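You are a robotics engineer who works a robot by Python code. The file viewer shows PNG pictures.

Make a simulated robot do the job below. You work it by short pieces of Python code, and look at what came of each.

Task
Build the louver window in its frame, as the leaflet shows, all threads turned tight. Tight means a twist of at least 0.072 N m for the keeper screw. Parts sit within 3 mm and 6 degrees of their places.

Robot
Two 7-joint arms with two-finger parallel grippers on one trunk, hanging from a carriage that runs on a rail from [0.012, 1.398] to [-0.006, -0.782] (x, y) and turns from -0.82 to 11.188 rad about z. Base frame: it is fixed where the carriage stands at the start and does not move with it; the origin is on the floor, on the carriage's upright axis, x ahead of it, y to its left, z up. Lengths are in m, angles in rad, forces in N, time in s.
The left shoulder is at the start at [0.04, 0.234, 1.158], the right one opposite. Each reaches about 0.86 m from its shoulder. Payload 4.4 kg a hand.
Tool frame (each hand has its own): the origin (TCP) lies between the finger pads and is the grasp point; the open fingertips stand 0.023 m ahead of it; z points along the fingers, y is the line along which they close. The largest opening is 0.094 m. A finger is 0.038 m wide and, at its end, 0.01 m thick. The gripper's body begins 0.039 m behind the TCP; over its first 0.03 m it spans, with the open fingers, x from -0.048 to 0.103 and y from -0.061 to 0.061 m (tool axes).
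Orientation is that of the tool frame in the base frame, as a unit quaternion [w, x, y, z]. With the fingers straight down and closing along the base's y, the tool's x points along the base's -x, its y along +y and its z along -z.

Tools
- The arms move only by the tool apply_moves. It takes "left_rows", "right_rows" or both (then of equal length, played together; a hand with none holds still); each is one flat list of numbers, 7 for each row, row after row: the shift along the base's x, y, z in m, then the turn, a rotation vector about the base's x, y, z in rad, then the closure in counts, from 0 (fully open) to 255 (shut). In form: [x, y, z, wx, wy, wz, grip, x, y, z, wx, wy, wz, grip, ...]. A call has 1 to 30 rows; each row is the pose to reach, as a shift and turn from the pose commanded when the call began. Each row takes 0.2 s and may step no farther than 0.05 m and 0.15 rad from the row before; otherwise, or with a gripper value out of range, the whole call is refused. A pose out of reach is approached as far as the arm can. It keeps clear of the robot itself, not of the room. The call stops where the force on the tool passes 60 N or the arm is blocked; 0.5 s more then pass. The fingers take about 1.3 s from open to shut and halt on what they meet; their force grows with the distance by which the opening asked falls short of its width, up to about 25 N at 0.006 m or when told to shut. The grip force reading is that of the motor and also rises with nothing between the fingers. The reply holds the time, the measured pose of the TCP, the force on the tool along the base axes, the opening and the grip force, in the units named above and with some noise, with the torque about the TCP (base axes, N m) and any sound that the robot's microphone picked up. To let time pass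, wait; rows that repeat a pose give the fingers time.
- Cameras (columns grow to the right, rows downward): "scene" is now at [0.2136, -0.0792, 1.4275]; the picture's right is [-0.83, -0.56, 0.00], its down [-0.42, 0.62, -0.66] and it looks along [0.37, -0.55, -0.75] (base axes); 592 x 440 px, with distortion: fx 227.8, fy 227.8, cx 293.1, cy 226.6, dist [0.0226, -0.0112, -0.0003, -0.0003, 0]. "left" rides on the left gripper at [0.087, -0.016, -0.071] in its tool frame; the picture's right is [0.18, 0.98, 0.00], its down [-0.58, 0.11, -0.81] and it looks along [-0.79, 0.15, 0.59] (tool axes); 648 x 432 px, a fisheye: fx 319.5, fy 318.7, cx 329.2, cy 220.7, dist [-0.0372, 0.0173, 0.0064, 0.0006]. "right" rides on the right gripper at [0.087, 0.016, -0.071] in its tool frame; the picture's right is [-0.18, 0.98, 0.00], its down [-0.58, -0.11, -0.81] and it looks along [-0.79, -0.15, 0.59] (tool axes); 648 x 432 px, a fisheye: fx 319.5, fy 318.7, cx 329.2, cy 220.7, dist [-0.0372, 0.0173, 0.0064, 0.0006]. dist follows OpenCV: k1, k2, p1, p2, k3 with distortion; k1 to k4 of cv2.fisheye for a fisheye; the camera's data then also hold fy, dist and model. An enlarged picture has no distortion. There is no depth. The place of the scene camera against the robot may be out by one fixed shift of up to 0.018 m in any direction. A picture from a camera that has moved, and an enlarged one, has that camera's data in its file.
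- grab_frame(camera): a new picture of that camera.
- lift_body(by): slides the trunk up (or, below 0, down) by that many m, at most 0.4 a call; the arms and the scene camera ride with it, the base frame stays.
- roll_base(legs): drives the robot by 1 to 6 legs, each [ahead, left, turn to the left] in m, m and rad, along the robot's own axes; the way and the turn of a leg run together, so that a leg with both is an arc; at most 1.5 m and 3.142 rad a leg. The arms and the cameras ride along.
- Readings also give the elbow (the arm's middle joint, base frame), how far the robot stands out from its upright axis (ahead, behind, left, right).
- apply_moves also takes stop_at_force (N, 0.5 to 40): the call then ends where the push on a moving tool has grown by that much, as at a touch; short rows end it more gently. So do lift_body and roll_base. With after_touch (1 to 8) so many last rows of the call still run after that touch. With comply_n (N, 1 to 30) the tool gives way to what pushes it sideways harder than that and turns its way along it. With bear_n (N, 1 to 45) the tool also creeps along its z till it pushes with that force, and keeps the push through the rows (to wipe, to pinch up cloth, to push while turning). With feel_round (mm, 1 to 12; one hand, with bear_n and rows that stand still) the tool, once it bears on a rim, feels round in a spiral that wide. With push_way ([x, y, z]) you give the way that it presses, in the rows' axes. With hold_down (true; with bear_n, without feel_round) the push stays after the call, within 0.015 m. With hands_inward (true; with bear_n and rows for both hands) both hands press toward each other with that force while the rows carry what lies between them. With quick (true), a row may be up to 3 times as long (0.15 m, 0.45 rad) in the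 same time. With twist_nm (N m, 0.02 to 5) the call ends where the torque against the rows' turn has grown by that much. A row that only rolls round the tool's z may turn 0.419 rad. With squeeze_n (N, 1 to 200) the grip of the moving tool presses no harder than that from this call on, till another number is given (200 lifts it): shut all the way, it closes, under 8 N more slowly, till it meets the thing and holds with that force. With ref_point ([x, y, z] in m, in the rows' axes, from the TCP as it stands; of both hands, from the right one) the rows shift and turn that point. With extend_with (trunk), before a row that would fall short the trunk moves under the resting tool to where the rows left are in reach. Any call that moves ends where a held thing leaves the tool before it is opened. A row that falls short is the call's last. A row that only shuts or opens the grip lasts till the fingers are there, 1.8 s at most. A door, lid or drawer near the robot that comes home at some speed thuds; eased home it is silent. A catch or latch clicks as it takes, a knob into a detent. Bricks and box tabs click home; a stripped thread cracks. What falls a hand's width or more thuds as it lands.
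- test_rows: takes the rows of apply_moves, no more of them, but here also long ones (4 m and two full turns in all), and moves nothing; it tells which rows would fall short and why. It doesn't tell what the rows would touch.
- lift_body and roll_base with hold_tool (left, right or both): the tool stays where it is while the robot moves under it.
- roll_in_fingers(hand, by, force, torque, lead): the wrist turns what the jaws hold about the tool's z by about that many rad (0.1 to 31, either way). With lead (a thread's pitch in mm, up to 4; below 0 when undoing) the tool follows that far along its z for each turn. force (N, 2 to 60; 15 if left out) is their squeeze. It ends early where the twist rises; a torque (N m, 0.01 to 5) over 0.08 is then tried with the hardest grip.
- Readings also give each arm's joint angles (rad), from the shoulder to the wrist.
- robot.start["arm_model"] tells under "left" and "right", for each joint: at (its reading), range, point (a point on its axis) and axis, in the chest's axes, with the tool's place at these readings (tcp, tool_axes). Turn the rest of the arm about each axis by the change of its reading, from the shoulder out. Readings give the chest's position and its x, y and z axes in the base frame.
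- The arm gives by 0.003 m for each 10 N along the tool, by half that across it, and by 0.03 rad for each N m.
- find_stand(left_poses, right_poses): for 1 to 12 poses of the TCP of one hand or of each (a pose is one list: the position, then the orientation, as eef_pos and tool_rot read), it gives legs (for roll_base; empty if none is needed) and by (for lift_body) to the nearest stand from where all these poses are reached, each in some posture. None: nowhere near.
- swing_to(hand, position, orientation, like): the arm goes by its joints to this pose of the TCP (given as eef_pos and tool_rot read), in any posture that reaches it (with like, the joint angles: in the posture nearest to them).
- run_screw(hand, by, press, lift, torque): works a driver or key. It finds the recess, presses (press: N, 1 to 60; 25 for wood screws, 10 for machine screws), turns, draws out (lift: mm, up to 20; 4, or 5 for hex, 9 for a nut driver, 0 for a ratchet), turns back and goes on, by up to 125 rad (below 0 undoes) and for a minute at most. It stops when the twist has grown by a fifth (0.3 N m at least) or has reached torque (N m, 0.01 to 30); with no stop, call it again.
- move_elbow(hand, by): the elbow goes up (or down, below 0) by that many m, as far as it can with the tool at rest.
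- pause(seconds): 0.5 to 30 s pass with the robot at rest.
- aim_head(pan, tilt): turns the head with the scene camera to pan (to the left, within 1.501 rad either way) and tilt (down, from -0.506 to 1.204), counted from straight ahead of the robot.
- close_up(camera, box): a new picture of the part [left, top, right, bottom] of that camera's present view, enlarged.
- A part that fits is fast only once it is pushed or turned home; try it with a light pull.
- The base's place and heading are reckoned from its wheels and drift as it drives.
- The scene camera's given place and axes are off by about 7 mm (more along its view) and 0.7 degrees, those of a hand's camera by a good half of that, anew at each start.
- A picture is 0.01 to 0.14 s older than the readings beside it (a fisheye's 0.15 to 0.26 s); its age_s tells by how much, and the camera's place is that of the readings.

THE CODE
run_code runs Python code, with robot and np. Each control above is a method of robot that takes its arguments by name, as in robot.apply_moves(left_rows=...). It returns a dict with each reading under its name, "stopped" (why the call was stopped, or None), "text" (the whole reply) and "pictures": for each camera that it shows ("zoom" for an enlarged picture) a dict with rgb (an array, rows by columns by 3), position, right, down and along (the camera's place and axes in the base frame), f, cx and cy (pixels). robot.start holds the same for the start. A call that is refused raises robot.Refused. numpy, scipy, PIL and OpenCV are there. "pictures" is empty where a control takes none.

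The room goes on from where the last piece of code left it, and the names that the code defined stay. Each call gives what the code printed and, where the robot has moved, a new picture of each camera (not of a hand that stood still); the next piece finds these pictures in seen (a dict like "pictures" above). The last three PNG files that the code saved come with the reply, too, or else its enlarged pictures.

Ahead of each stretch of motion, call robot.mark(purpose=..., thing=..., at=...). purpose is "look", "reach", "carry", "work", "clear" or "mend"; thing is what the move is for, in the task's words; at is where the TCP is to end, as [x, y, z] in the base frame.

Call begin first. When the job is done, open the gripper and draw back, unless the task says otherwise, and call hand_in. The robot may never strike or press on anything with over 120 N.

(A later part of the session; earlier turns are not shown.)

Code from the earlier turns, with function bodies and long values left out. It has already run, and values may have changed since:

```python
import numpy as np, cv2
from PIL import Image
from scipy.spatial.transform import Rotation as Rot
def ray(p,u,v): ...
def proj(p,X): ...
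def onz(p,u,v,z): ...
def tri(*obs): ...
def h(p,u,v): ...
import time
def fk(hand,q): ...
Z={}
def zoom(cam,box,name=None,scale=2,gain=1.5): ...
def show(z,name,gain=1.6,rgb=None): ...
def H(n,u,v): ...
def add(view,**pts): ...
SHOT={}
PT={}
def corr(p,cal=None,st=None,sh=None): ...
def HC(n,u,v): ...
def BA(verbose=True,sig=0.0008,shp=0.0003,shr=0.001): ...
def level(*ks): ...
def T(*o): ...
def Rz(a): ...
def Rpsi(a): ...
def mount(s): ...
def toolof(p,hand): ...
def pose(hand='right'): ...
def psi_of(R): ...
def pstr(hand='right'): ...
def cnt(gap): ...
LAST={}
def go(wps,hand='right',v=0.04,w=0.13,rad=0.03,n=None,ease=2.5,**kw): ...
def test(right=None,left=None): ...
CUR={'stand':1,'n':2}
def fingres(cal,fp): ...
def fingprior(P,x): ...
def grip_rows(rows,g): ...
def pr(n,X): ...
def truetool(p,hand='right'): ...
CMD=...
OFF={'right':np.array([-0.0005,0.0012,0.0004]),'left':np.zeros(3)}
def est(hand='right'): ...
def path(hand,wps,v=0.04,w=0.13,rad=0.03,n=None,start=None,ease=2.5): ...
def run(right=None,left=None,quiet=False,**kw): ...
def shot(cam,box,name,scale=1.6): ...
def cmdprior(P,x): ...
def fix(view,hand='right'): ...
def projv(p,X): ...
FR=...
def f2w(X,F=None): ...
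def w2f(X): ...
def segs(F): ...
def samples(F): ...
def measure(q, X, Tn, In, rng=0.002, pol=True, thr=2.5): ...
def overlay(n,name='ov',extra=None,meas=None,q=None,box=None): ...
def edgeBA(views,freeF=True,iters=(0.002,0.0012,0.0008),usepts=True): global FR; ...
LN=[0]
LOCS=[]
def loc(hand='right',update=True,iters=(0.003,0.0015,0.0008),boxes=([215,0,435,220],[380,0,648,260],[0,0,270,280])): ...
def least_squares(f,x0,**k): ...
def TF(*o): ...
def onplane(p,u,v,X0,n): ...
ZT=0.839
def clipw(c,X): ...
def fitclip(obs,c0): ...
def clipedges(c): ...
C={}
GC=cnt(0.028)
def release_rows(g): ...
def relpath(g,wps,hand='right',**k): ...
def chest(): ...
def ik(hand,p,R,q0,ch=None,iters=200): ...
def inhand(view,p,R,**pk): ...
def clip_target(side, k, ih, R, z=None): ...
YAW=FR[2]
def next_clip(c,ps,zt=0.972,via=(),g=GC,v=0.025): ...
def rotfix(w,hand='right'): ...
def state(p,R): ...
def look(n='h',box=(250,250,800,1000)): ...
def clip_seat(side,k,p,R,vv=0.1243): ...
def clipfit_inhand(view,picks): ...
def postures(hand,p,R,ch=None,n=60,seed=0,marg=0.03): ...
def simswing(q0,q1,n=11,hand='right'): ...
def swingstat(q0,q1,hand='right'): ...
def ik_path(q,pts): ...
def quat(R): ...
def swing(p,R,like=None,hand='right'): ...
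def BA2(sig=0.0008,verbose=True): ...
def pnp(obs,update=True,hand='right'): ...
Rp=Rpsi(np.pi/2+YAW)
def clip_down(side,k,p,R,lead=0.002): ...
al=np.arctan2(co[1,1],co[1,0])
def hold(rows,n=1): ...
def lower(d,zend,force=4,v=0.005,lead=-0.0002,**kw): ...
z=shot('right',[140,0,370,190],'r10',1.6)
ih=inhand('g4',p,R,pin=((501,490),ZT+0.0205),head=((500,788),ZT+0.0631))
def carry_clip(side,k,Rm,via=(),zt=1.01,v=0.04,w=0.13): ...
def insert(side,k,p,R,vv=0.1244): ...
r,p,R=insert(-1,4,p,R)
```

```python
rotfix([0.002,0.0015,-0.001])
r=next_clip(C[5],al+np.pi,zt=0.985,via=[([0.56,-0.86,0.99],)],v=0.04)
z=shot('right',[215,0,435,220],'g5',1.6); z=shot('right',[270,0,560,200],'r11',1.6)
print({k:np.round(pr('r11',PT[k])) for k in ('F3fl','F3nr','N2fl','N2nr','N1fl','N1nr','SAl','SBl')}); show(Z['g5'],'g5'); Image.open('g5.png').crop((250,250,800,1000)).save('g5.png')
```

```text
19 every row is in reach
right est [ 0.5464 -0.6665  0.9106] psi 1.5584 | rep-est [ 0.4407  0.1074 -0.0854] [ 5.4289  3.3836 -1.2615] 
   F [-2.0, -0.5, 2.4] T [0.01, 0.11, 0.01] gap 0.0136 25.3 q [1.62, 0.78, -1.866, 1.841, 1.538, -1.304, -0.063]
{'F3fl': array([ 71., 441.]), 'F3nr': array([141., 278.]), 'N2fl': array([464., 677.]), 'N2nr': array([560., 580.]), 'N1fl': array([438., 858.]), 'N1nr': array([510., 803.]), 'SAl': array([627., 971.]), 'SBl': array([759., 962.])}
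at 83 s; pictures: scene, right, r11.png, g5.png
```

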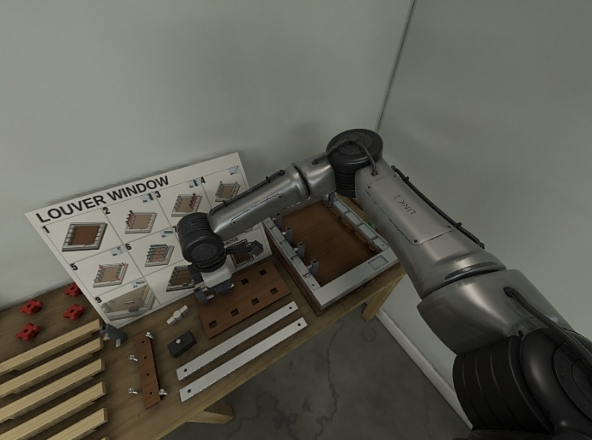

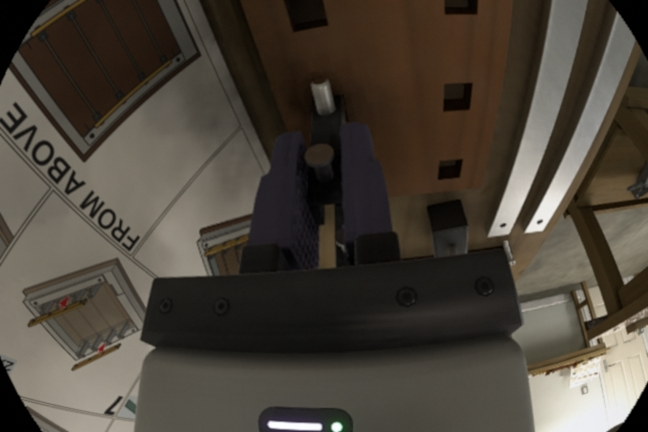

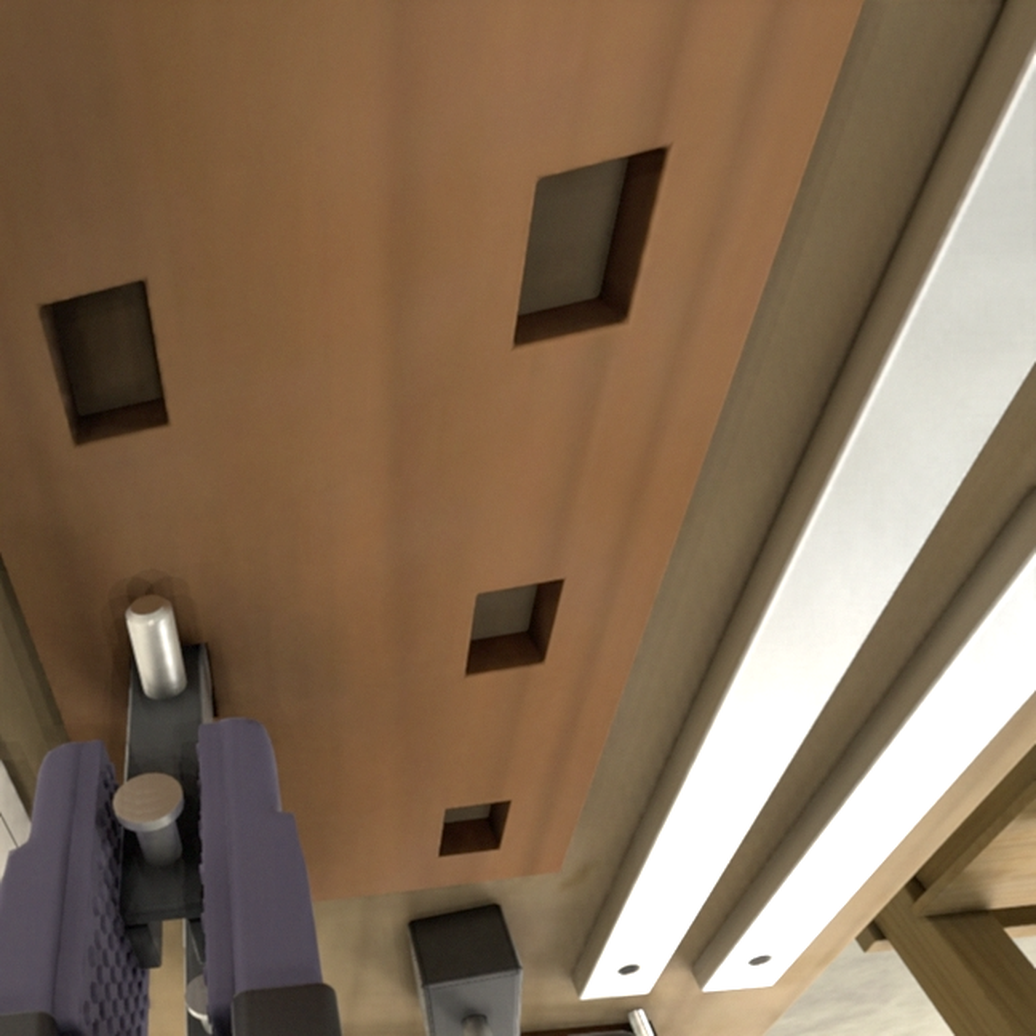

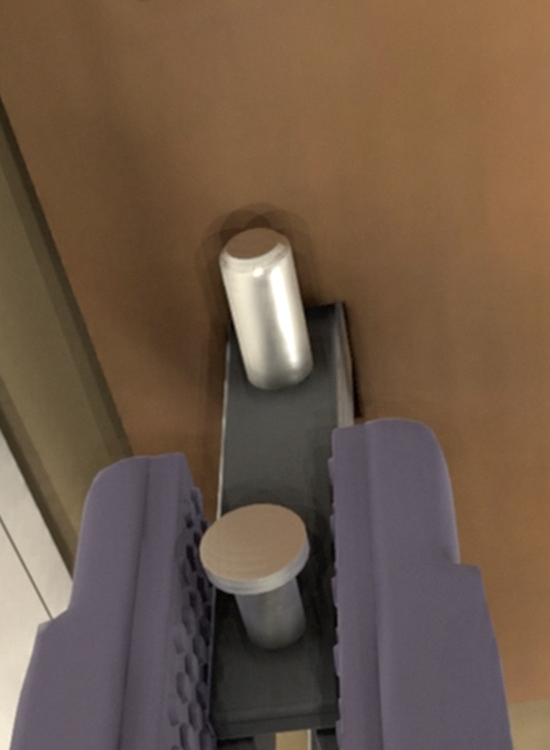

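```python
p,R=pnp([('r11',k,*uv) for k,uv in dict(F3fr=(39,306),F3nr=(146,279),F3nl=(169,424),F3fl=(75,445),N2fr=(477,594),N2nr=(565,578),N2nl=(545,662),N2fl=(465,676),N1fr=(444,809),N1nr=(511,800),N1nl=(500,849),N1fl=(438,857),SAl=(628,969),SBl=(760,961)).items()])
ih=inhand('g5',p,R,pin=((504,494),ZT+0.0205),head=((504,793),ZT+0.0631))
p,R=carry_clip(-1,3,Rp); a=state(p,R); look()
```

```text
res [0.9 0.5 0.9 2.  1.3 2.3 1.8 1.  2.6 2.  2.  2.  0.5 1. ]
true [ 0.5474 -0.667   0.9112] psi 1.5562 [-0.0035  0.0064] -est [ 0.9974 -0.4041  0.5532] -rep [ 0.5568 -0.5114  0.6386]
pin [ 0.5467 -0.6894  0.8595] [22.7337  0.1433 51.5104]
head [ 0.5472 -0.6846  0.9021] [17.7413 -0.1287  8.94  ]
17 every row is in reach
right est [ 0.5881 -1.0876  0.9565] psi 1.5575 | rep-est [-2.5112  1.3115 -1.0882] [2.6736 0.5908 0.4429] 
   F [0.4, -0.1, -0.2] T [0.0, -0.01, 0.01] gap 0.0136 25.1 q [1.649, 1.649, -1.731, 1.731, 1.555, -1.489, -1.04]
L25_0:n113,med0.05 L25_1:n274,med0.07 L25_2:n216,med0.09 sd [0.0484 0.0561 0.0285 0.2963 0.1678 0.1644]
L25 true [ 0.585  -1.0874  0.9557] psi 1.5551 z [-0.001   0.0044] | -est [-3.0739  0.242  -0.7876] | -rep [-0.5627 -1.0695  0.3006] | rot-cmd [ 4.4167  0.9955 -2.4253]
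pin in frame [  28.7935 -122.5715  904.113 ] head [  29.1223 -117.7673  946.7046]
at 87 s; pictures: scene, right, ov1.png
```

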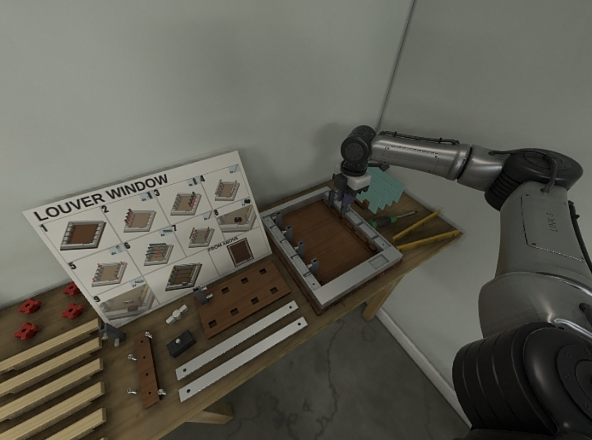

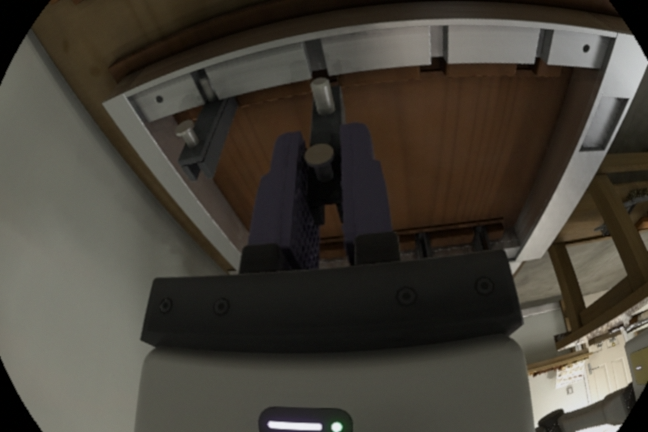

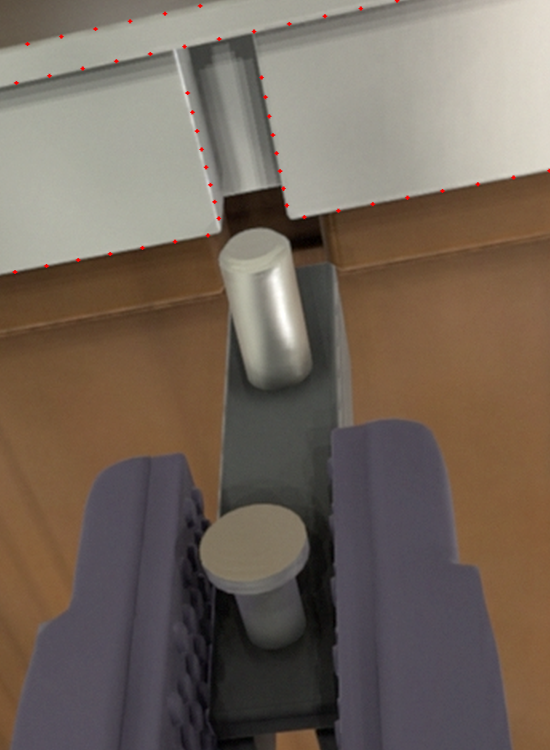

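```python
r,p,R=insert(-1,3,p,R); look(box=(300,300,800,800)); print(r['chest position'])
```

```text
pin in frame [  28.7935 -122.5715  904.113 ] head [  29.1223 -117.7673  946.7046]
right est [ 0.5882 -1.0879  0.9348] psi 1.5575 | rep-est [ 0.5709  2.0133 -1.272 ] [ 3.8121 -0.3759 -0.0143] 
   F [-0.3, 0.0, -0.7] T [0.0, -0.04, 0.02] gap 0.0136 25.5 q [1.613, 1.632, -1.758, 1.707, 1.552, -1.426, -1.045]
L26_0:n88,med0.05 L26_1:n252,med0.07 L26_2:n178,med0.07 sd [0.0503 0.0567 0.0314 0.3423 0.1933 0.1582]
L26 true [ 0.5905 -1.0878  0.9354] psi 1.5545 z [-0.0001  0.0053] | -est [2.3123 0.0204 0.6157] | -rep [ 1.7414 -1.9929  1.8877] | rot-cmd [ 5.2529  0.1054 -2.9658]
pin in frame [  34.3445 -122.905   883.7965] head [  34.6385 -118.1371  926.3924]
right est [ 0.5882 -1.0893  0.9201] psi 1.5575 | rep-est [-0.767   1.4726  1.031 ] [ 4.3303  0.9555 -1.2107] 
   F [-0.2, 0.3, 4.0] T [0.05, 0.02, 0.01] gap 0.0136 24.5 q [1.588, 1.634, -1.772, 1.705, 1.55, -1.388, -1.049]
L27_0:n85,med0.05 L27_1:n236,med0.06 L27_2:n157,med0.05 sd [0.0446 0.0586 0.0322 0.3832 0.1981 0.1575]
L27 true [ 0.5877 -1.0891  0.9211] psi 1.5549 z [-0.0007  0.0062] | -est [-0.4668  0.1688  0.9817] | -rep [ 0.3002 -1.3039 -0.0493] | rot-cmd [ 6.1664  0.683  -2.6119]
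pin in frame [  31.5081 -124.1907  869.4615] head [  31.8254 -119.4613  912.0616]
[-0.0068, -0.6836, 1.1482]
at 90 s; pictures: scene, right, ov1.png
```

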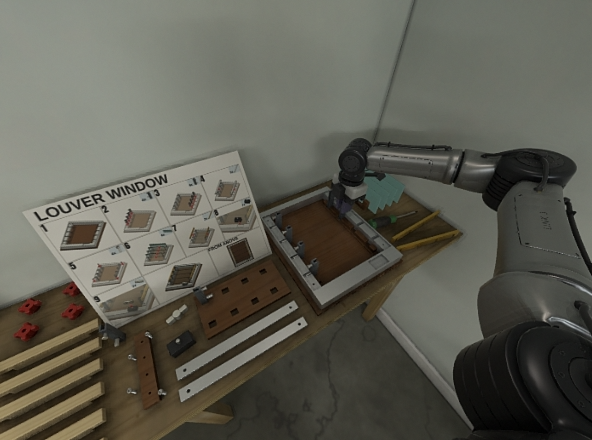

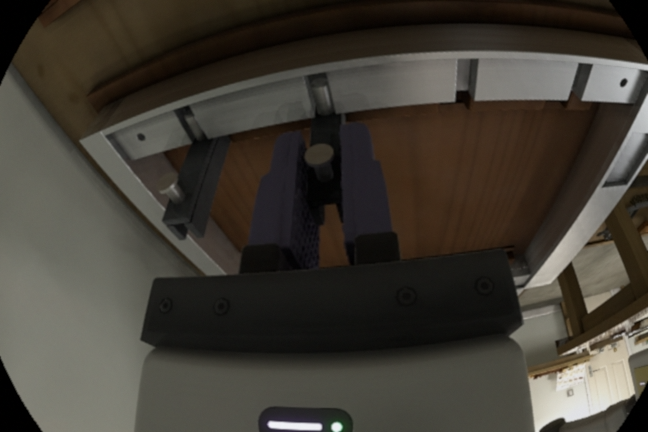

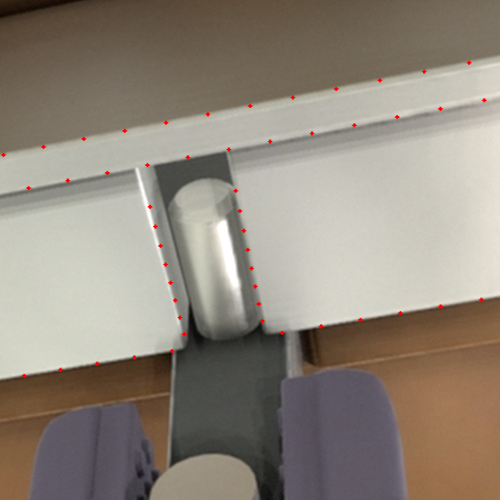

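```python
rotfix([0.004,0.001,-0.002])
r=next_clip(C[6],al+np.pi,zt=0.985,via=[([0.55,-0.86,0.99],)],v=0.04)
z=shot('right',[215,0,435,220],'g6',1.6); z=shot('right',[270,0,560,200],'r12',1.6)
print({k:np.round(pr('r12',PT[k])) for k in ('N2fl','N2nr','N1fl','N1nr','SAl','SBl','stud','K4')}); show(Z['g6'],'g6'); Image.open('g6.png').crop((250,250,800,1000)).save('g6.png')
```

```text
20 every row is in reach
right est [ 0.5471 -0.6125  0.9106] psi 1.5584 | rep-est [-2.3119  1.6271 -1.1378] [-3.7645  0.6775  0.7575] 
   F [-0.1, -0.6, -0.9] T [-0.01, 0.0, -0.01] gap 0.0136 25.0 q [1.51, 0.651, -1.716, 1.733, 1.494, -1.403, -0.033]
{'N2fl': array([496., 344.]), 'N2nr': array([645., 142.]), 'N1fl': array([453., 677.]), 'N1nr': array([551., 583.]), 'SAl': array([681., 864.]), 'SBl': array([846., 851.]), 'stud': array([502., 956.]), 'K4': array([ 628., 1005.])}
at 95 s; pictures: scene, right, r12.png, g6.png
```

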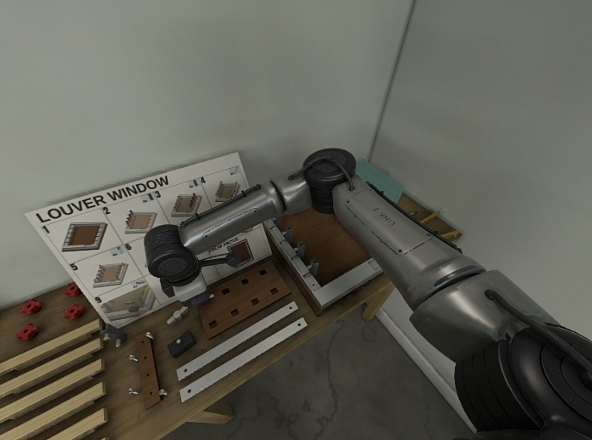

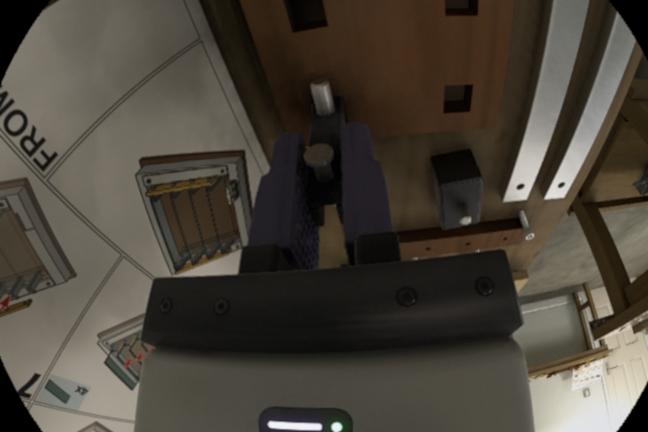

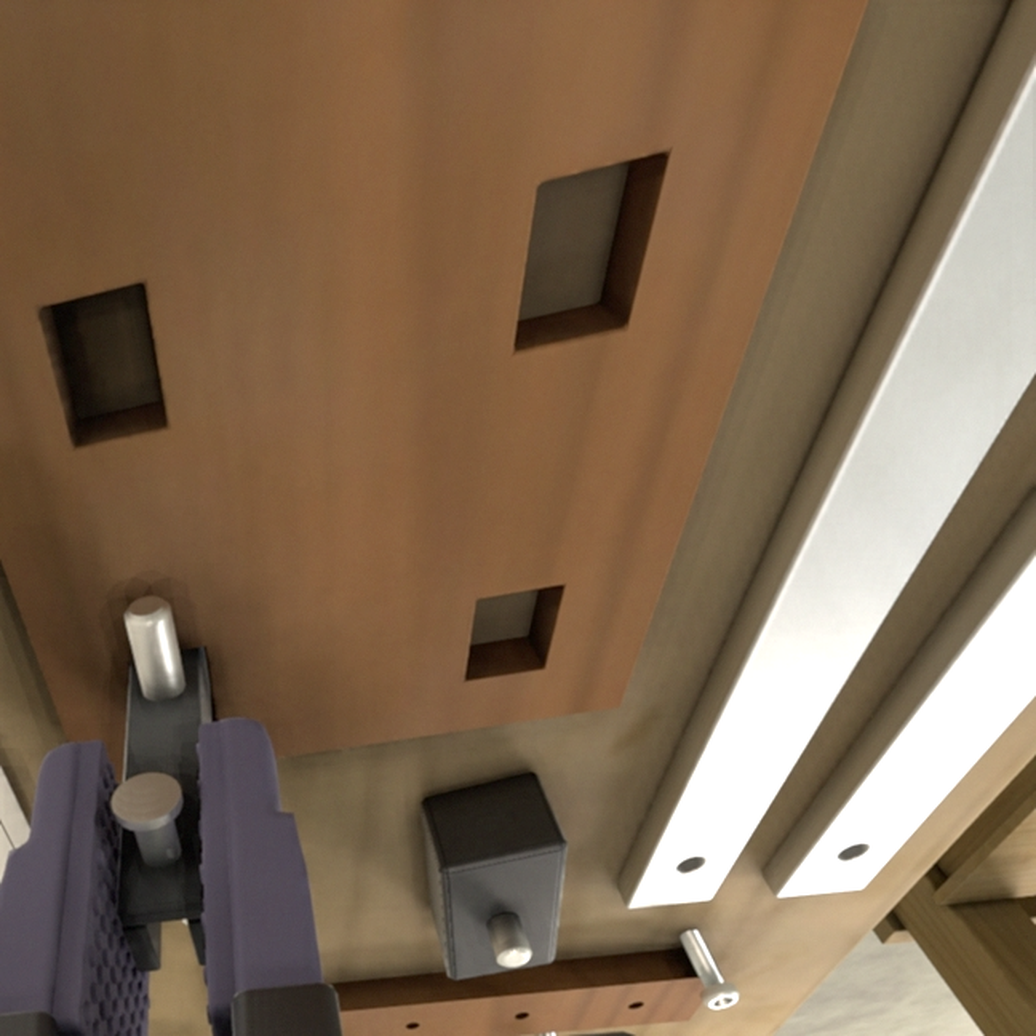

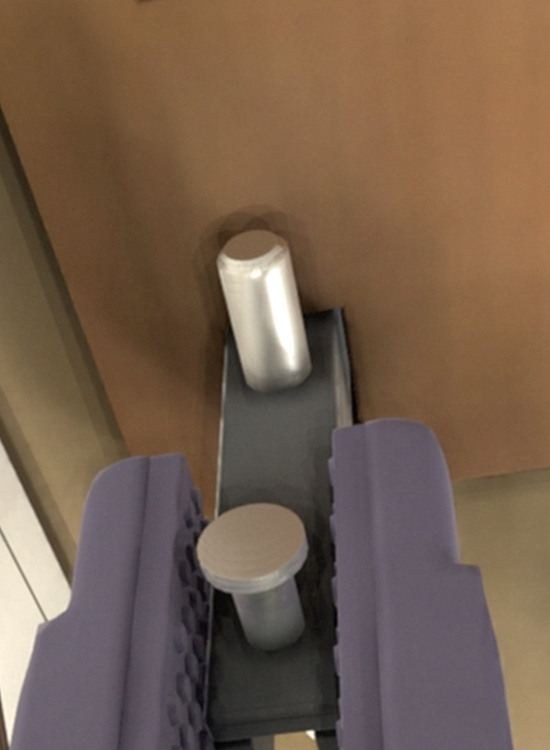

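```python
p,R=pnp([('r12',k,*uv) for k,uv in dict(N2fr=(538,185),N2nr=(670,150),N2nl=(628,327),N2fl=(513,352),N1fr=(477,600),N1nr=(565,585),N1nl=(545,668),N1fl=(465,681),SAl=(691,864),SBl=(853,851),stud=(513,955),K4=(636,1005),K3=(521,1016),K2=(412,1025)).items()])
ih=inhand('g6',p,R,pin=((502,495),ZT+0.0205),head=((502,793),ZT+0.0631))
p,R=carry_clip(-1,2,Rp); a=state(p,R)
if abs(a[0]+0.032)<0.005 and abs(a[1]+0.123)<0.004: r,p,R=insert(-1,2,p,R)
look(box=(300,300,800,900))
```

```text
res [0.4 1.7 2.4 1.5 1.3 1.1 1.9 1.9 0.7 0.8 0.8 0.4 1.  1.1]
true [ 0.5477 -0.6124  0.91  ] psi 1.5593 [-0.0007 -0.0023] -est [ 0.6172  0.0572 -0.6207] -rep [ 2.929  -1.5698  0.5171]
pin [ 0.5473 -0.6357  0.8595] [23.1954  0.0369 50.5321]
head [ 0.5476 -0.6311  0.9021] [18.6832 -0.093   7.9217]
18 every row is in reach
right est [ 0.524  -1.0863  0.9555] psi 1.5575 | rep-est [-0.8352  1.5736 -1.7077] [-3.2878 -0.5464  0.4242] 
   F [-0.3, -0.5, -1.0] T [0.03, -0.03, 0.04] gap 0.0136 25.4 q [1.607, 1.796, -1.702, 1.951, 1.525, -1.487, -0.967]
L28_0:n101,med0.06 L28_1:n207,med0.07 L28_2:n252,med0.05 sd [0.0499 0.0681 0.0233 0.3624 0.1705 0.1669]
L28 true [ 0.523  -1.0857  0.9535] psi 1.5587 z [ 0.0004 -0.0018] | -est [-1.0143  0.5917 -1.9946] | -rep [-0.1792 -0.9819 -0.2869] | rot-cmd [-1.8093 -0.4468  1.1895]
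pin in frame [ -32.9901 -122.5131  903.0473] head [ -32.8857 -117.9239  945.6496]
pin in frame [ -32.9901 -122.5131  903.0473] head [ -32.8857 -117.9239  945.6496]
right est [ 0.524  -1.0862  0.9337] psi 1.5575 | rep-est [0.8419 3.8666 0.5315] [-4.3707 -0.0267  4.0739] 
   F [-0.1, -0.3, 0.6] T [-0.02, 0.01, 0.04] gap 0.0136 25.1 q [1.58, 1.787, -1.733, 1.944, 1.51, -1.429, -0.963]
L29_0:n86,med0.06 L29_1:n207,med0.07 L29_2:n223,med0.04 sd [0.0509 0.0697 0.0248 0.4228 0.191  0.1588]
L29 true [ 0.5238 -1.0852  0.9352] psi 1.5591 z [ 0.0002 -0.0021] | -est [-0.1271  1.0601  1.4951] | -rep [-0.969  -2.8065  0.9637] | rot-cmd [-2.0675 -0.2289  1.6205]
pin in frame [ -32.1415 -121.9549  884.7012] head [ -32.0299 -117.3545  927.3023]
right est [ 0.5239 -1.0876  0.919 ] psi 1.5575 | rep-est [-0.4797  1.5724  1.6495] [-2.5359  2.7458  3.4023] 
   F [-0.4, 0.4, 2.1] T [-0.01, 0.06, 0.0] gap 0.0136 25.0 q [1.557, 1.782, -1.758, 1.93, 1.501, -1.384, -0.97]
L30_0:n89,med0.07 L30_1:n195,med0.07 L30_2:n213,med0.04 sd [0.0437 0.0669 0.0258 0.44   0.1883 0.1476]
L30 true [ 0.524  -1.0877  0.9206] psi 1.5589 z [-0.0016 -0.0024] | -est [ 0.0823 -0.0877  1.5671] | -rep [ 0.562  -1.6601 -0.0824] | rot-cmd [-2.4385  1.5736  1.4042]
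pin in frame [ -32.0118 -124.5066  870.0764] head [ -31.8227 -119.8893  912.6754]
at 102 s; pictures: scene, right, ov1.png
```

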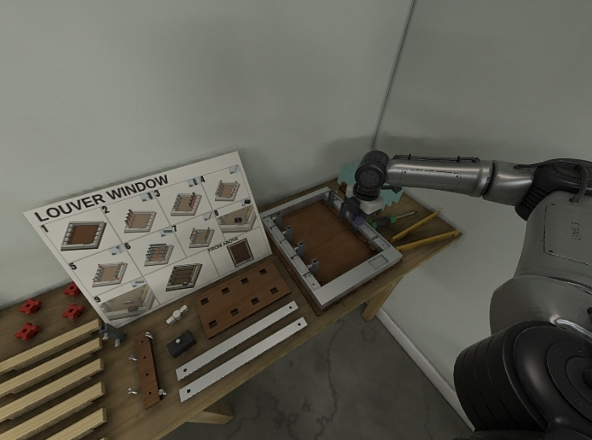

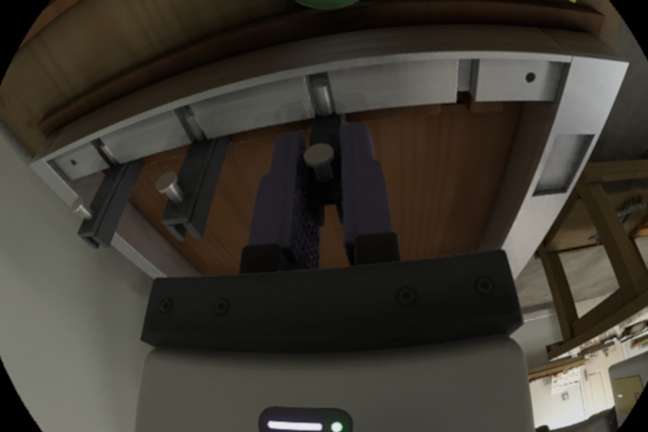

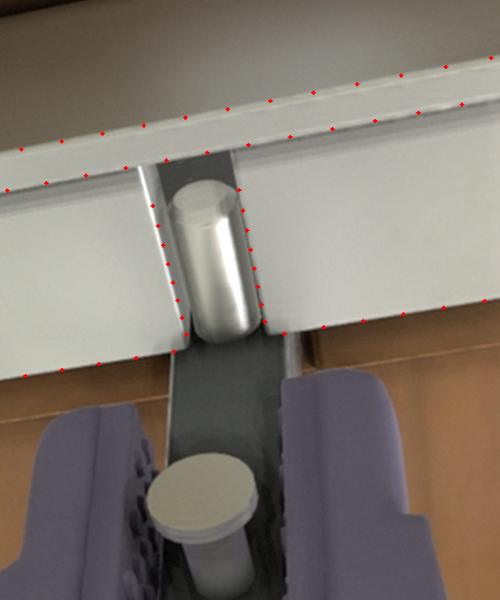

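```python
OFF['right'][2]-=0.0007
r=next_clip(C[7],C[7][2]-np.pi,zt=0.985,via=[([0.53,-0.75,1.0],)],v=0.047)
z=shot('right',[215,0,435,220],'g7',1.6); z=shot('right',[60,0,340,200],'r13',1.6)
print({k:np.round(pr('r13',PT[k])) for k in ('K1','K2','K3','Sc1','Sc2','Hd','stud','N1fl')}); show(Z['g7'],'g7'); Image.open('g7.png').crop((250,250,800,1000)).save('g7.png')
```

```text
28 every row is in reach
right est [ 0.5667 -0.426   0.9106] psi -0.1816 | rep-est [ 3.4584 -0.7027 -1.0762] [-1.7335  5.2194  1.6789] 
   F [-1.2, -0.4, -0.2] T [0.0, 0.02, 0.0] gap 0.0136 24.8 q [1.482, 0.117, -1.696, 1.04, 1.567, -1.412, 1.541]
{'K1': array([749., 607.]), 'K2': array([602., 388.]), 'K3': array([341.,   8.]), 'Sc1': array([680., 695.]), 'Sc2': array([731., 444.]), 'Hd': array([542., 810.]), 'stud': array([ 77., 545.]), 'N1fl': array([ 98., 669.])}
at 109 s; pictures: scene, right, r13.png, g7.png
```

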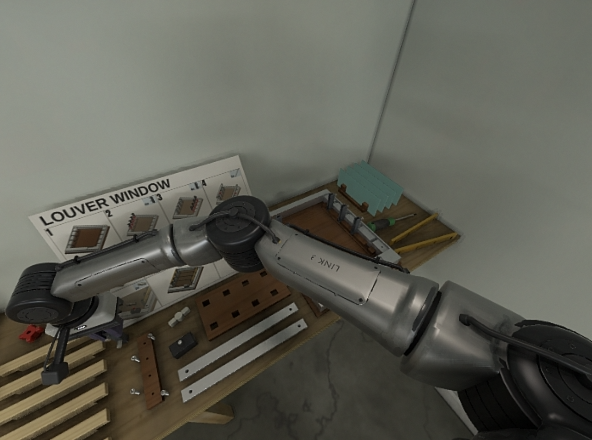

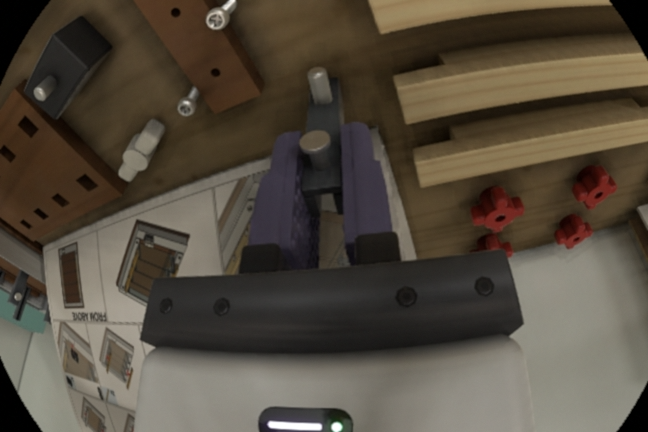

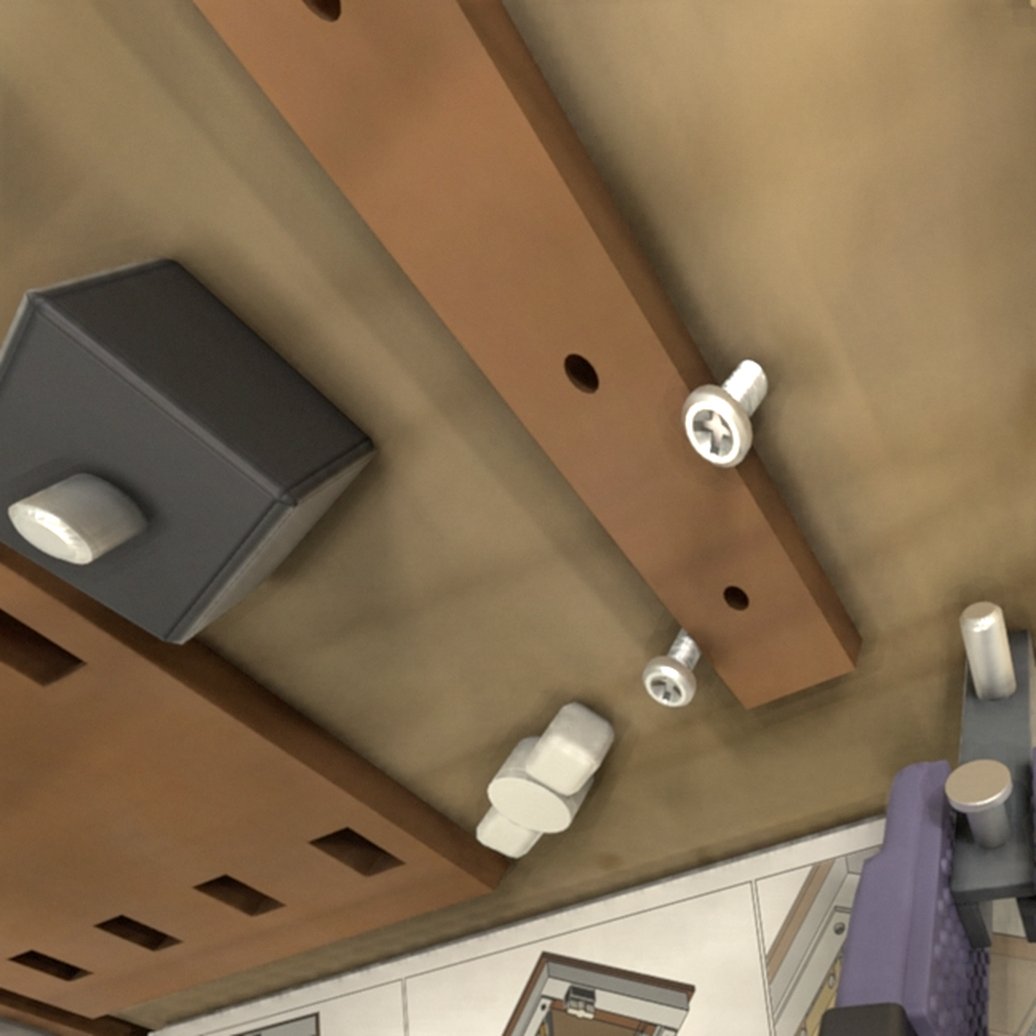

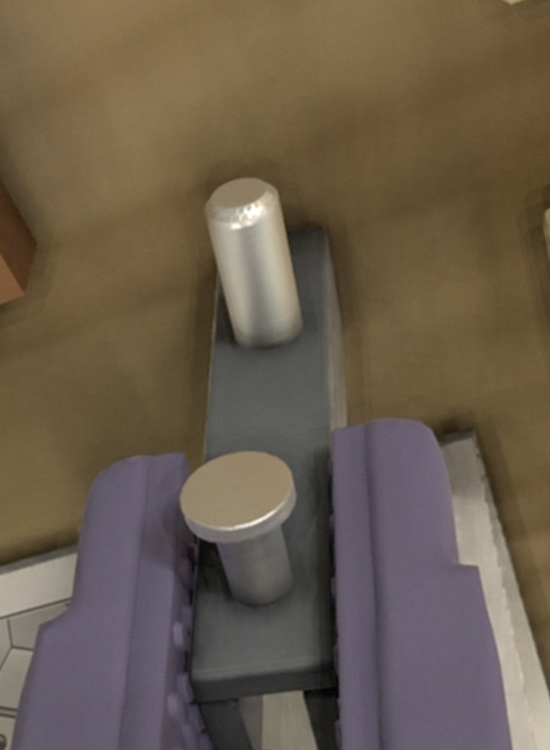

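```python
pk=dict(K1=(736,598),K2=(582,373),Sc1=(667,688),Sc2=(714,433),Hd=(529,803),stud=(48,532),N1fl=(87,663),N1fr=(46,685),F3nl=(122,914),F3fl=(182,941),F3fr=(152,951),F3nr=(94,926),F4nr=(8,959),F4fl=(92,973))
p,R=pnp([('r13',k,*uv) for k,uv in pk.items()]); add('r13',**pk)
ih=inhand('g7',p,R,pin=((491,444),ZT+0.0205),head=((487,741),ZT+0.0631))
rotfix([-0.002,0.001,0.001])
p,R=carry_clip(-1,1,Rp,via=[([0.50,-0.7,1.015],)],v=0.047); a=state(p,R); look()
```

```text
res [0.5 1.1 0.9 1.  1.9 2.  1.8 1.9 1.1 1.  1.4 1.7 0.5 1.2]
true [ 0.5724 -0.4252  0.9097] psi -0.1810 [-0.0059 -0.0034] -est [ 5.6816  0.829  -0.8666] -rep [2.2232 1.5317 0.2096]
pin [ 0.5436 -0.4201  0.8595] [28.97    0.1075 50.3841]
head [ 0.5478 -0.4208  0.9021] [24.9519 -0.0624  7.7631]
25 every row is in reach
right est [ 0.4601 -1.0797  0.9554] psi 1.5575 | rep-est [-5.5321 -2.7475 -0.9731] [1.4716 0.989  4.2659] 
   F [0.5, 0.0, -0.9] T [-0.04, -0.02, 0.02] gap 0.0136 24.8 q [1.674, 1.963, -1.787, 2.162, 1.473, -1.492, -0.922]
L31_0:n77,med0.07 L31_1:n55,med0.09 L31_2:n253,med0.04 sd [0.149  0.1186 0.0936 0.4989 0.5004 0.3117]
L31 true [ 0.459  -1.0834  0.9542] psi 1.5638 z [-0.0107  0.0041] | -est [-1.1677 -3.7064 -1.1932] | -rep [ 4.3644 -0.9588 -0.2201] | rot-cmd [ 4.1582 10.6924  6.3307]
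pin in frame [ -97.496 -126.521  903.694] head [ -96.8929 -122.6715  946.3267]
at 115 s; pictures: scene, right, ov1.png
```

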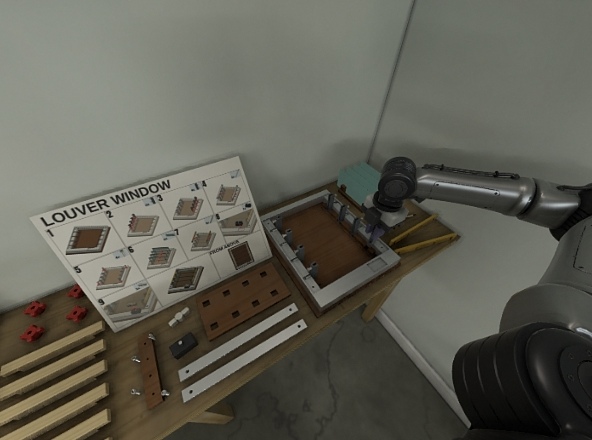

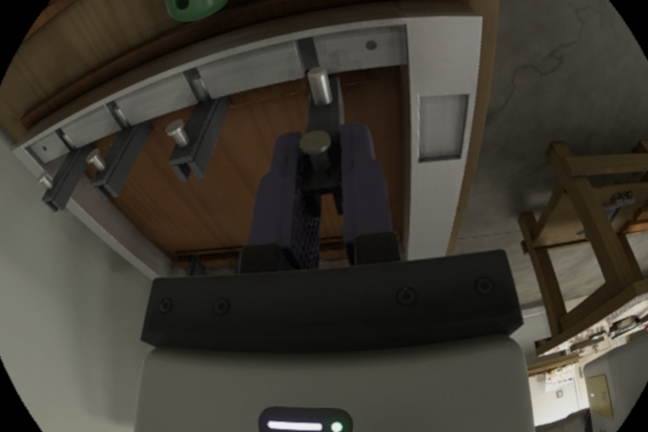

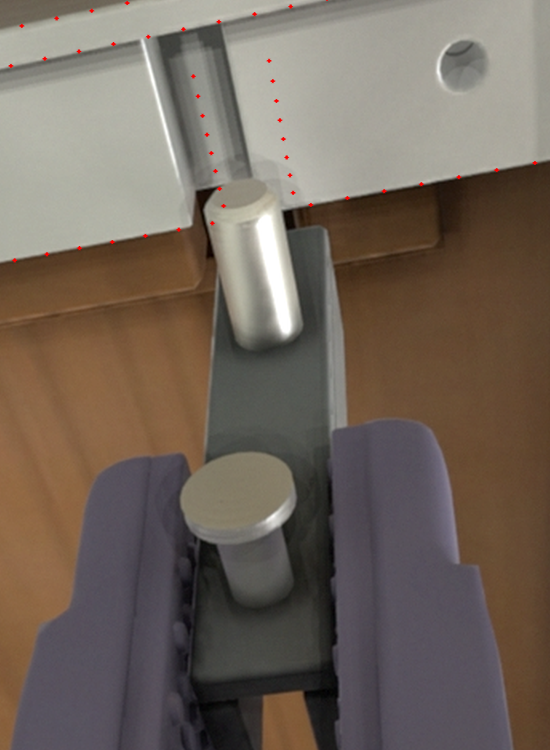

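```python
import io,contextlib
def loc(hand='right',update=True,iters=(0.003,0.0015,0.0008),boxes=([215,0,435,220],[380,0,648,260],[0,0,270,280])):
    LN[0]+=1; names=[]
    for i,b in enumerate(boxes):
        z=zoom(hand,b,None,scale=1.6); z['stand']=CUR['stand']; z['shot']='loc%d'%LN[0]; z['cmd']=(CMD[hand][0].copy(),CMD[hand][1].copy())
        n='L%d_%d'%(LN[0],i); Z[n]=z; names.append(n)
    p0,R0=truetool(z,hand); e,Re=est(hand); Rc=np.array([z['right'],z['down'],z['along']]).T; best=None
    for d in (np.zeros(3),(e-p0)*0.7,[.0025,0,0],[-.0025,0,0],[0,.0025,0],[0,-.0025,0]):
        SHOT[z['shot']]=np.r_[Rc.T@np.array(d,float),0,0,0]; f=io.StringIO()
        with contextlib.redirect_stdout(f): M=edgeBA(names,False,iters)
        sc=sum(len(m) for m in M.values())
        if best is None or sc>best[0]: best=(sc,SHOT[z['shot']].copy(),f.getvalue(),M)
    SHOT[z['shot']]=best[1]; p,R=truetool(z,hand); p2,R2=toolof(z,hand)
    print(best[2].strip()); print('L%d true'%LN[0],p,'psi %.4f'%psi_of(R),'z',R[:2,2],'| -est',np.round((p-e)*1000,1),'| -rep',np.round((p-p2)*1000,1),'| rot-cmd',np.round(Rot.from_matrix(R@Re.T).as_rotvec()*1000,1))
    if update and best[0]>60: OFF[hand]=p-CMD[hand][0]
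    LOCS.append((names,p,R,e,Re,p2,R2)); LAST['M']=best[3]; LAST['names']=names; LAST['pR']=(p,R)
    return p,R
t=time.time(); p,R=loc(); print(time.time()-t); a=state(p,R); look(box=(250,250,800,700))
```

```text
L32_0:n118,med0.09 L32_1:n180,med0.08 L32_2:n345,med0.05 sd [0.0625 0.0817 0.0381 0.4382 0.2223 0.1906]
L32 true [ 0.4539 -1.0834  0.9544] psi 1.5609 z [-0.0028  0.0032] | -est [-5.1  0.   0.2] | -rep [-0.8 -0.9 -0. ] | rot-cmd [3.2 2.8 3.4]
3.511854887008667
pin in frame [-102.2971 -126.5857  903.9029] head [-102.0195 -122.7016  946.5358]
at 115 s; pictures: ov1.png
```

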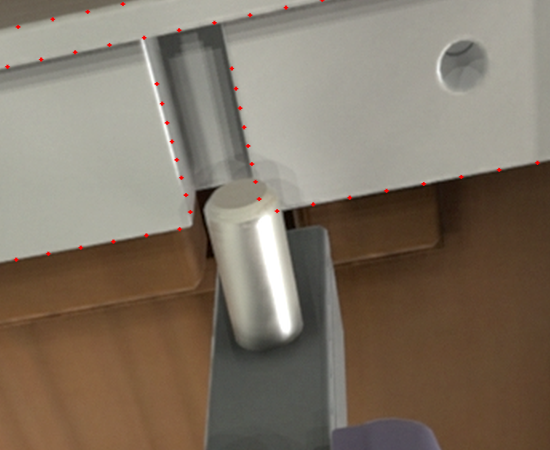

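```python
def insert(side,k,p,R,vv=0.1244,lead=0.003):
    a=state(p,R); d=Rz(YAW)@[(k-2.5)*FR[12]-a[0],side*0.1230-a[1],0]
    r=lower(d,p[2]+0.8832-a[2],lead=lead); p,R=loc(); a=state(p,R)
    if r['stopped']: return r,p,R
    d=Rz(YAW)@[(k-2.5)*FR[12]-a[0],side*vv-a[1],0]
    r=lower(d,p[2]+0.8685-a[2],lead=0.0007,v=0.004,force=5); p,R=loc(); state(p,R); return r,p,R
r,p,R=insert(-1,1,p,R,lead=0.001); look(box=(300,300,800,900))
```

```text
pin in frame [-102.2971 -126.5857  903.9029] head [-102.0195 -122.7016  946.5358]
right est [ 0.4602 -1.0799  0.9337] psi 1.5575 | rep-est [ 1.1253  3.7794 -0.2761] [1.6241 2.4725 1.6774] 
   F [0.6, 0.1, -0.7] T [-0.04, -0.01, 0.02] gap 0.0136 24.7 q [1.644, 1.925, -1.836, 2.142, 1.445, -1.421, -0.899]
L33_0:n105,med0.08 L33_1:n173,med0.08 L33_2:n290,med0.05 sd [0.0615 0.0751 0.0331 0.4598 0.228  0.1831]
L33 true [ 0.4608 -1.0776  0.9358] psi 1.5599 z [-0.0025  0.0029] | -est [0.6 2.3 2.1] | -rep [-0.5 -1.5  2.4] | rot-cmd [2.9 2.5 2.5]
pin in frame [ -95.459  -120.7137  885.2901] head [ -95.1886 -116.8192  927.9222]
aim was [ 0.4602 -1.0812  0.919 ]
right est [ 0.4603 -1.0803  0.919 ] psi 1.5575 | rep-est [0. 0. 0.] [0.9188 2.675  3.247 ] 
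   F [0.1, 0.0, 0.2] T [0.02, 0.02, -0.01] gap 0.0136 25.4 q [1.621, 1.923, -1.862, 2.126, 1.429, -1.375, -0.908]
>> stopped in row 7 (right hand): the force on the tool changed by as much as was asked; the commanded pose now lies on the row's line, as far along as the tool got ["stopped in row 7 (right hand): the force on the tool changed by as much as was asked; the commanded pose now lies on the row's line, as far along as the tool got"]
L34_0:n104,med0.08 L34_1:n143,med0.08 L34_2:n294,med0.05 sd [0.0479 0.0831 0.0318 0.5654 0.217  0.1602]
L34 true [ 0.4604 -1.0812  0.92  ] psi 1.5594 z [-0.0022  0.0041] | -est [ 0.1 -0.9  1. ] | -rep [ 0.1 -0.9  1. ] | rot-cmd [4.1 2.2 1.9]
pin in frame [ -95.7909 -124.3048  869.5224] head [ -95.5332 -120.4583  912.1589]
at 118 s; pictures: scene, right, ov1.png
```

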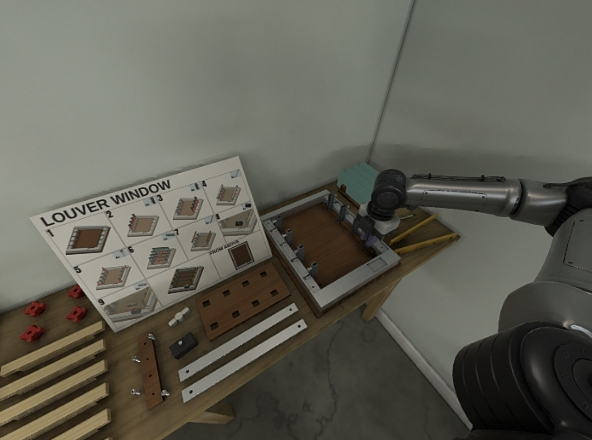

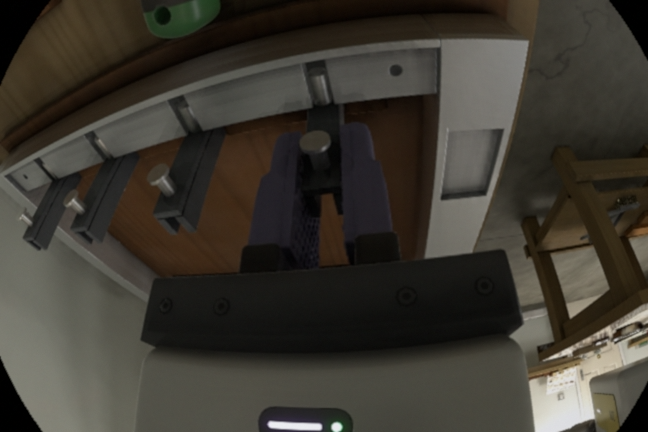

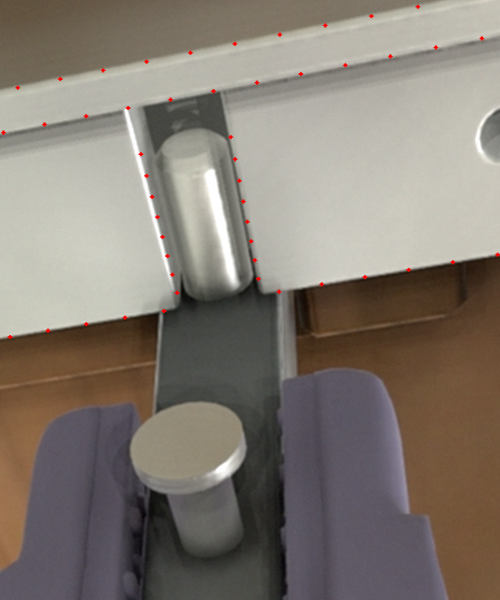

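```python
BA2(verbose=False)
zs_=0.8472
def st(view,pts,h0,h1):
    c=(PT[h0]+PT[h1])/2; d=PT[h0]-PT[h1]; d[2]=0; L=np.linalg.norm(d); d/=L; n=np.array([d[1],-d[0],0])
    print(view,'holes %.1f'%(L*1000),[tuple(np.round([(X-c)@d*1000,(X-c)@n*1000],1)) for X in [onz(*HC(view,*uv),zs_) for uv in pts]])
st('r7_a',[(131,323),(166,509)],'SBl','SBr'); st('r7_a',[(176,635),(204,771)],'SAl','SAr')
st('r8_b',[(4,291),(77,422)],'SBl','SBr'); st('r8_b',[(141,549),(199,649)],'SAl','SAr')
st('r8_a',[(435,284),(402,438)],'SAl','SAr'); st('r2_a',[(899,224),(907,452)],'SAl','SAr'); st('r3_b',[(944,585),(955,828)],'SAl','SAr')
st('r1_c',[(764,56),(660,245)],'SBl','SBr')
for k in ('SAl','SAr','SBl','SBr','HLn','HLf','HRn','HRf'): print(k,PT[k],w2f(PT[k])*1000)
print('hole dia strip',np.linalg.norm(onz(*HC('r3_b',1111,692),zs_)-onz(*HC('r3_b',1199,682),zs_)),'jamb',np.linalg.norm(onz(*HC('r2_a',331,680),.8755)-onz(*HC('r2_a',384,677),.8755)))
print('screw head dia',np.linalg.norm(onz(*HC('r9_a',237,1015),.862)-onz(*HC('r9_a',325,1010),.862)),'shank',np.linalg.norm(onz(*HC('r9_a',289,876),.8395)-onz(*HC('r9_a',331,880),.8395)))
```

```text
r7_a holes 256.3 [(np.float64(145.1), np.float64(-10.7)), (np.float64(145.2), np.float64(11.0))]
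r7_a holes 256.3 [(np.float64(145.2), np.float64(-11.0)), (np.float64(144.9), np.float64(10.9))]
r8_b holes 256.3 [(np.float64(-144.3), np.float64(-10.6)), (np.float64(-144.6), np.float64(11.0))]
r8_b holes 256.3 [(np.float64(-144.6), np.float64(-10.8)), (np.float64(-145.0), np.float64(11.2))]
r8_a holes 256.3 [(np.float64(144.3), np.float64(-10.9)), (np.float64(144.8), np.float64(11.0))]
r2_a holes 256.3 [(np.float64(-144.1), np.float64(-10.7)), (np.float64(-144.5), np.float64(11.3))]
r3_b holes 256.3 [(np.float64(-144.4), np.float64(-11.1)), (np.float64(-144.6), np.float64(11.2))]
r1_c holes 256.3 [(np.float64(-144.7), np.float64(-10.6)), (np.float64(-144.4), np.float64(11.2))]
SAl [ 0.4242 -0.5317  0.8473] [-139.1223  453.458   847.2533]
SAr [ 0.4209 -0.7879  0.8474] [-139.0717  197.1861  847.3549]
SBl [ 0.3844 -0.5287  0.8472] [-178.9546  455.9457  847.2267]
SBr [ 0.3756 -0.7848  0.8471] [-184.4149  199.7319  847.1335]
HLn [ 0.4311 -0.8626  0.8753] [-127.8571  122.6199  875.3409]
HLf [ 0.6872 -0.866   0.8753] [128.2813 122.68   875.321 ]
HRn [ 0.4278 -1.108   0.8753] [-127.908  -122.8059  875.2706]
HRf [ 0.6849 -1.112   0.8753] [ 129.2197 -123.3691  875.314 ]
hole dia strip 0.007017760517961355 jamb 0.005502488606082969
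screw head dia 0.009841974616902583 shank 0.004897919662298054
at 118 s; pictures: none, as the robot has not moved
```

```python
cB=(PT['SBl']+PT['SBr'])/2; aB=np.arctan2(*(PT['SBl']-PT['SBr'])[[1,0]]); cA=(PT['SAl']+PT['SAr'])/2; aA=np.arctan2(*(PT['SAl']-PT['SAr'])[[1,0]]); print(cB,aB,cA,aA)
rotfix([0.002,0.002,0.002])
def chk(rows,hand='right'):
    txt=robot.test_rows(**{hand+'_rows':list(map(float,np.ravel(rows)))})['text']; print(len(rows),txt); assert txt.startswith('every'); return rows
e,_=est()
rows=relpath(GC,[([e[0],e[1],0.985],),([0.46,-0.85,0.99],),([cB[0],cB[1],0.97],aB,cnt(0.031)),([cB[0],cB[1],0.885],)],v=0.04,rad=0.025)
robot.mark(purpose='reach',thing='keeper strip',at=[float(cB[0]),float(cB[1]),0.8657])
r=run(chk(hold(rows,2)))
z=shot('right',[90,0,400,210],'r14',1.8)
print({k:np.round(pr('r14',PT[k])) for k in ('N1fl','N2fl','N2nr','F3fl','F3nr','Rnl','stud')})
```

```text
[ 0.38   -0.6567  0.8472] 1.536188032822267 [ 0.4225 -0.6598  0.8473] 1.5576937584145119
20 every row is in reach
right est [ 0.38   -0.6567  0.885 ] psi 1.5362 | rep-est [-0.7751  1.2674  0.664 ] [ 0.6425 -0.4446  0.1861] 
   F [0.6, -0.8, 0.5] T [-0.02, 0.03, -0.02] gap 0.0307 0.1 q [1.442, 0.712, -1.836, 2.264, 1.265, -1.368, 0.494]
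{'N1fl': array([ 575., 1074.]), 'N2fl': array([416., 931.]), 'N2nr': array([414., 856.]), 'F3fl': array([-197.,  757.]), 'F3nr': array([-290.,  637.]), 'Rnl': array([ 713., 1082.]), 'stud': array([ 719., 1251.])}
at 124 s; pictures: scene, right, r14.png
```

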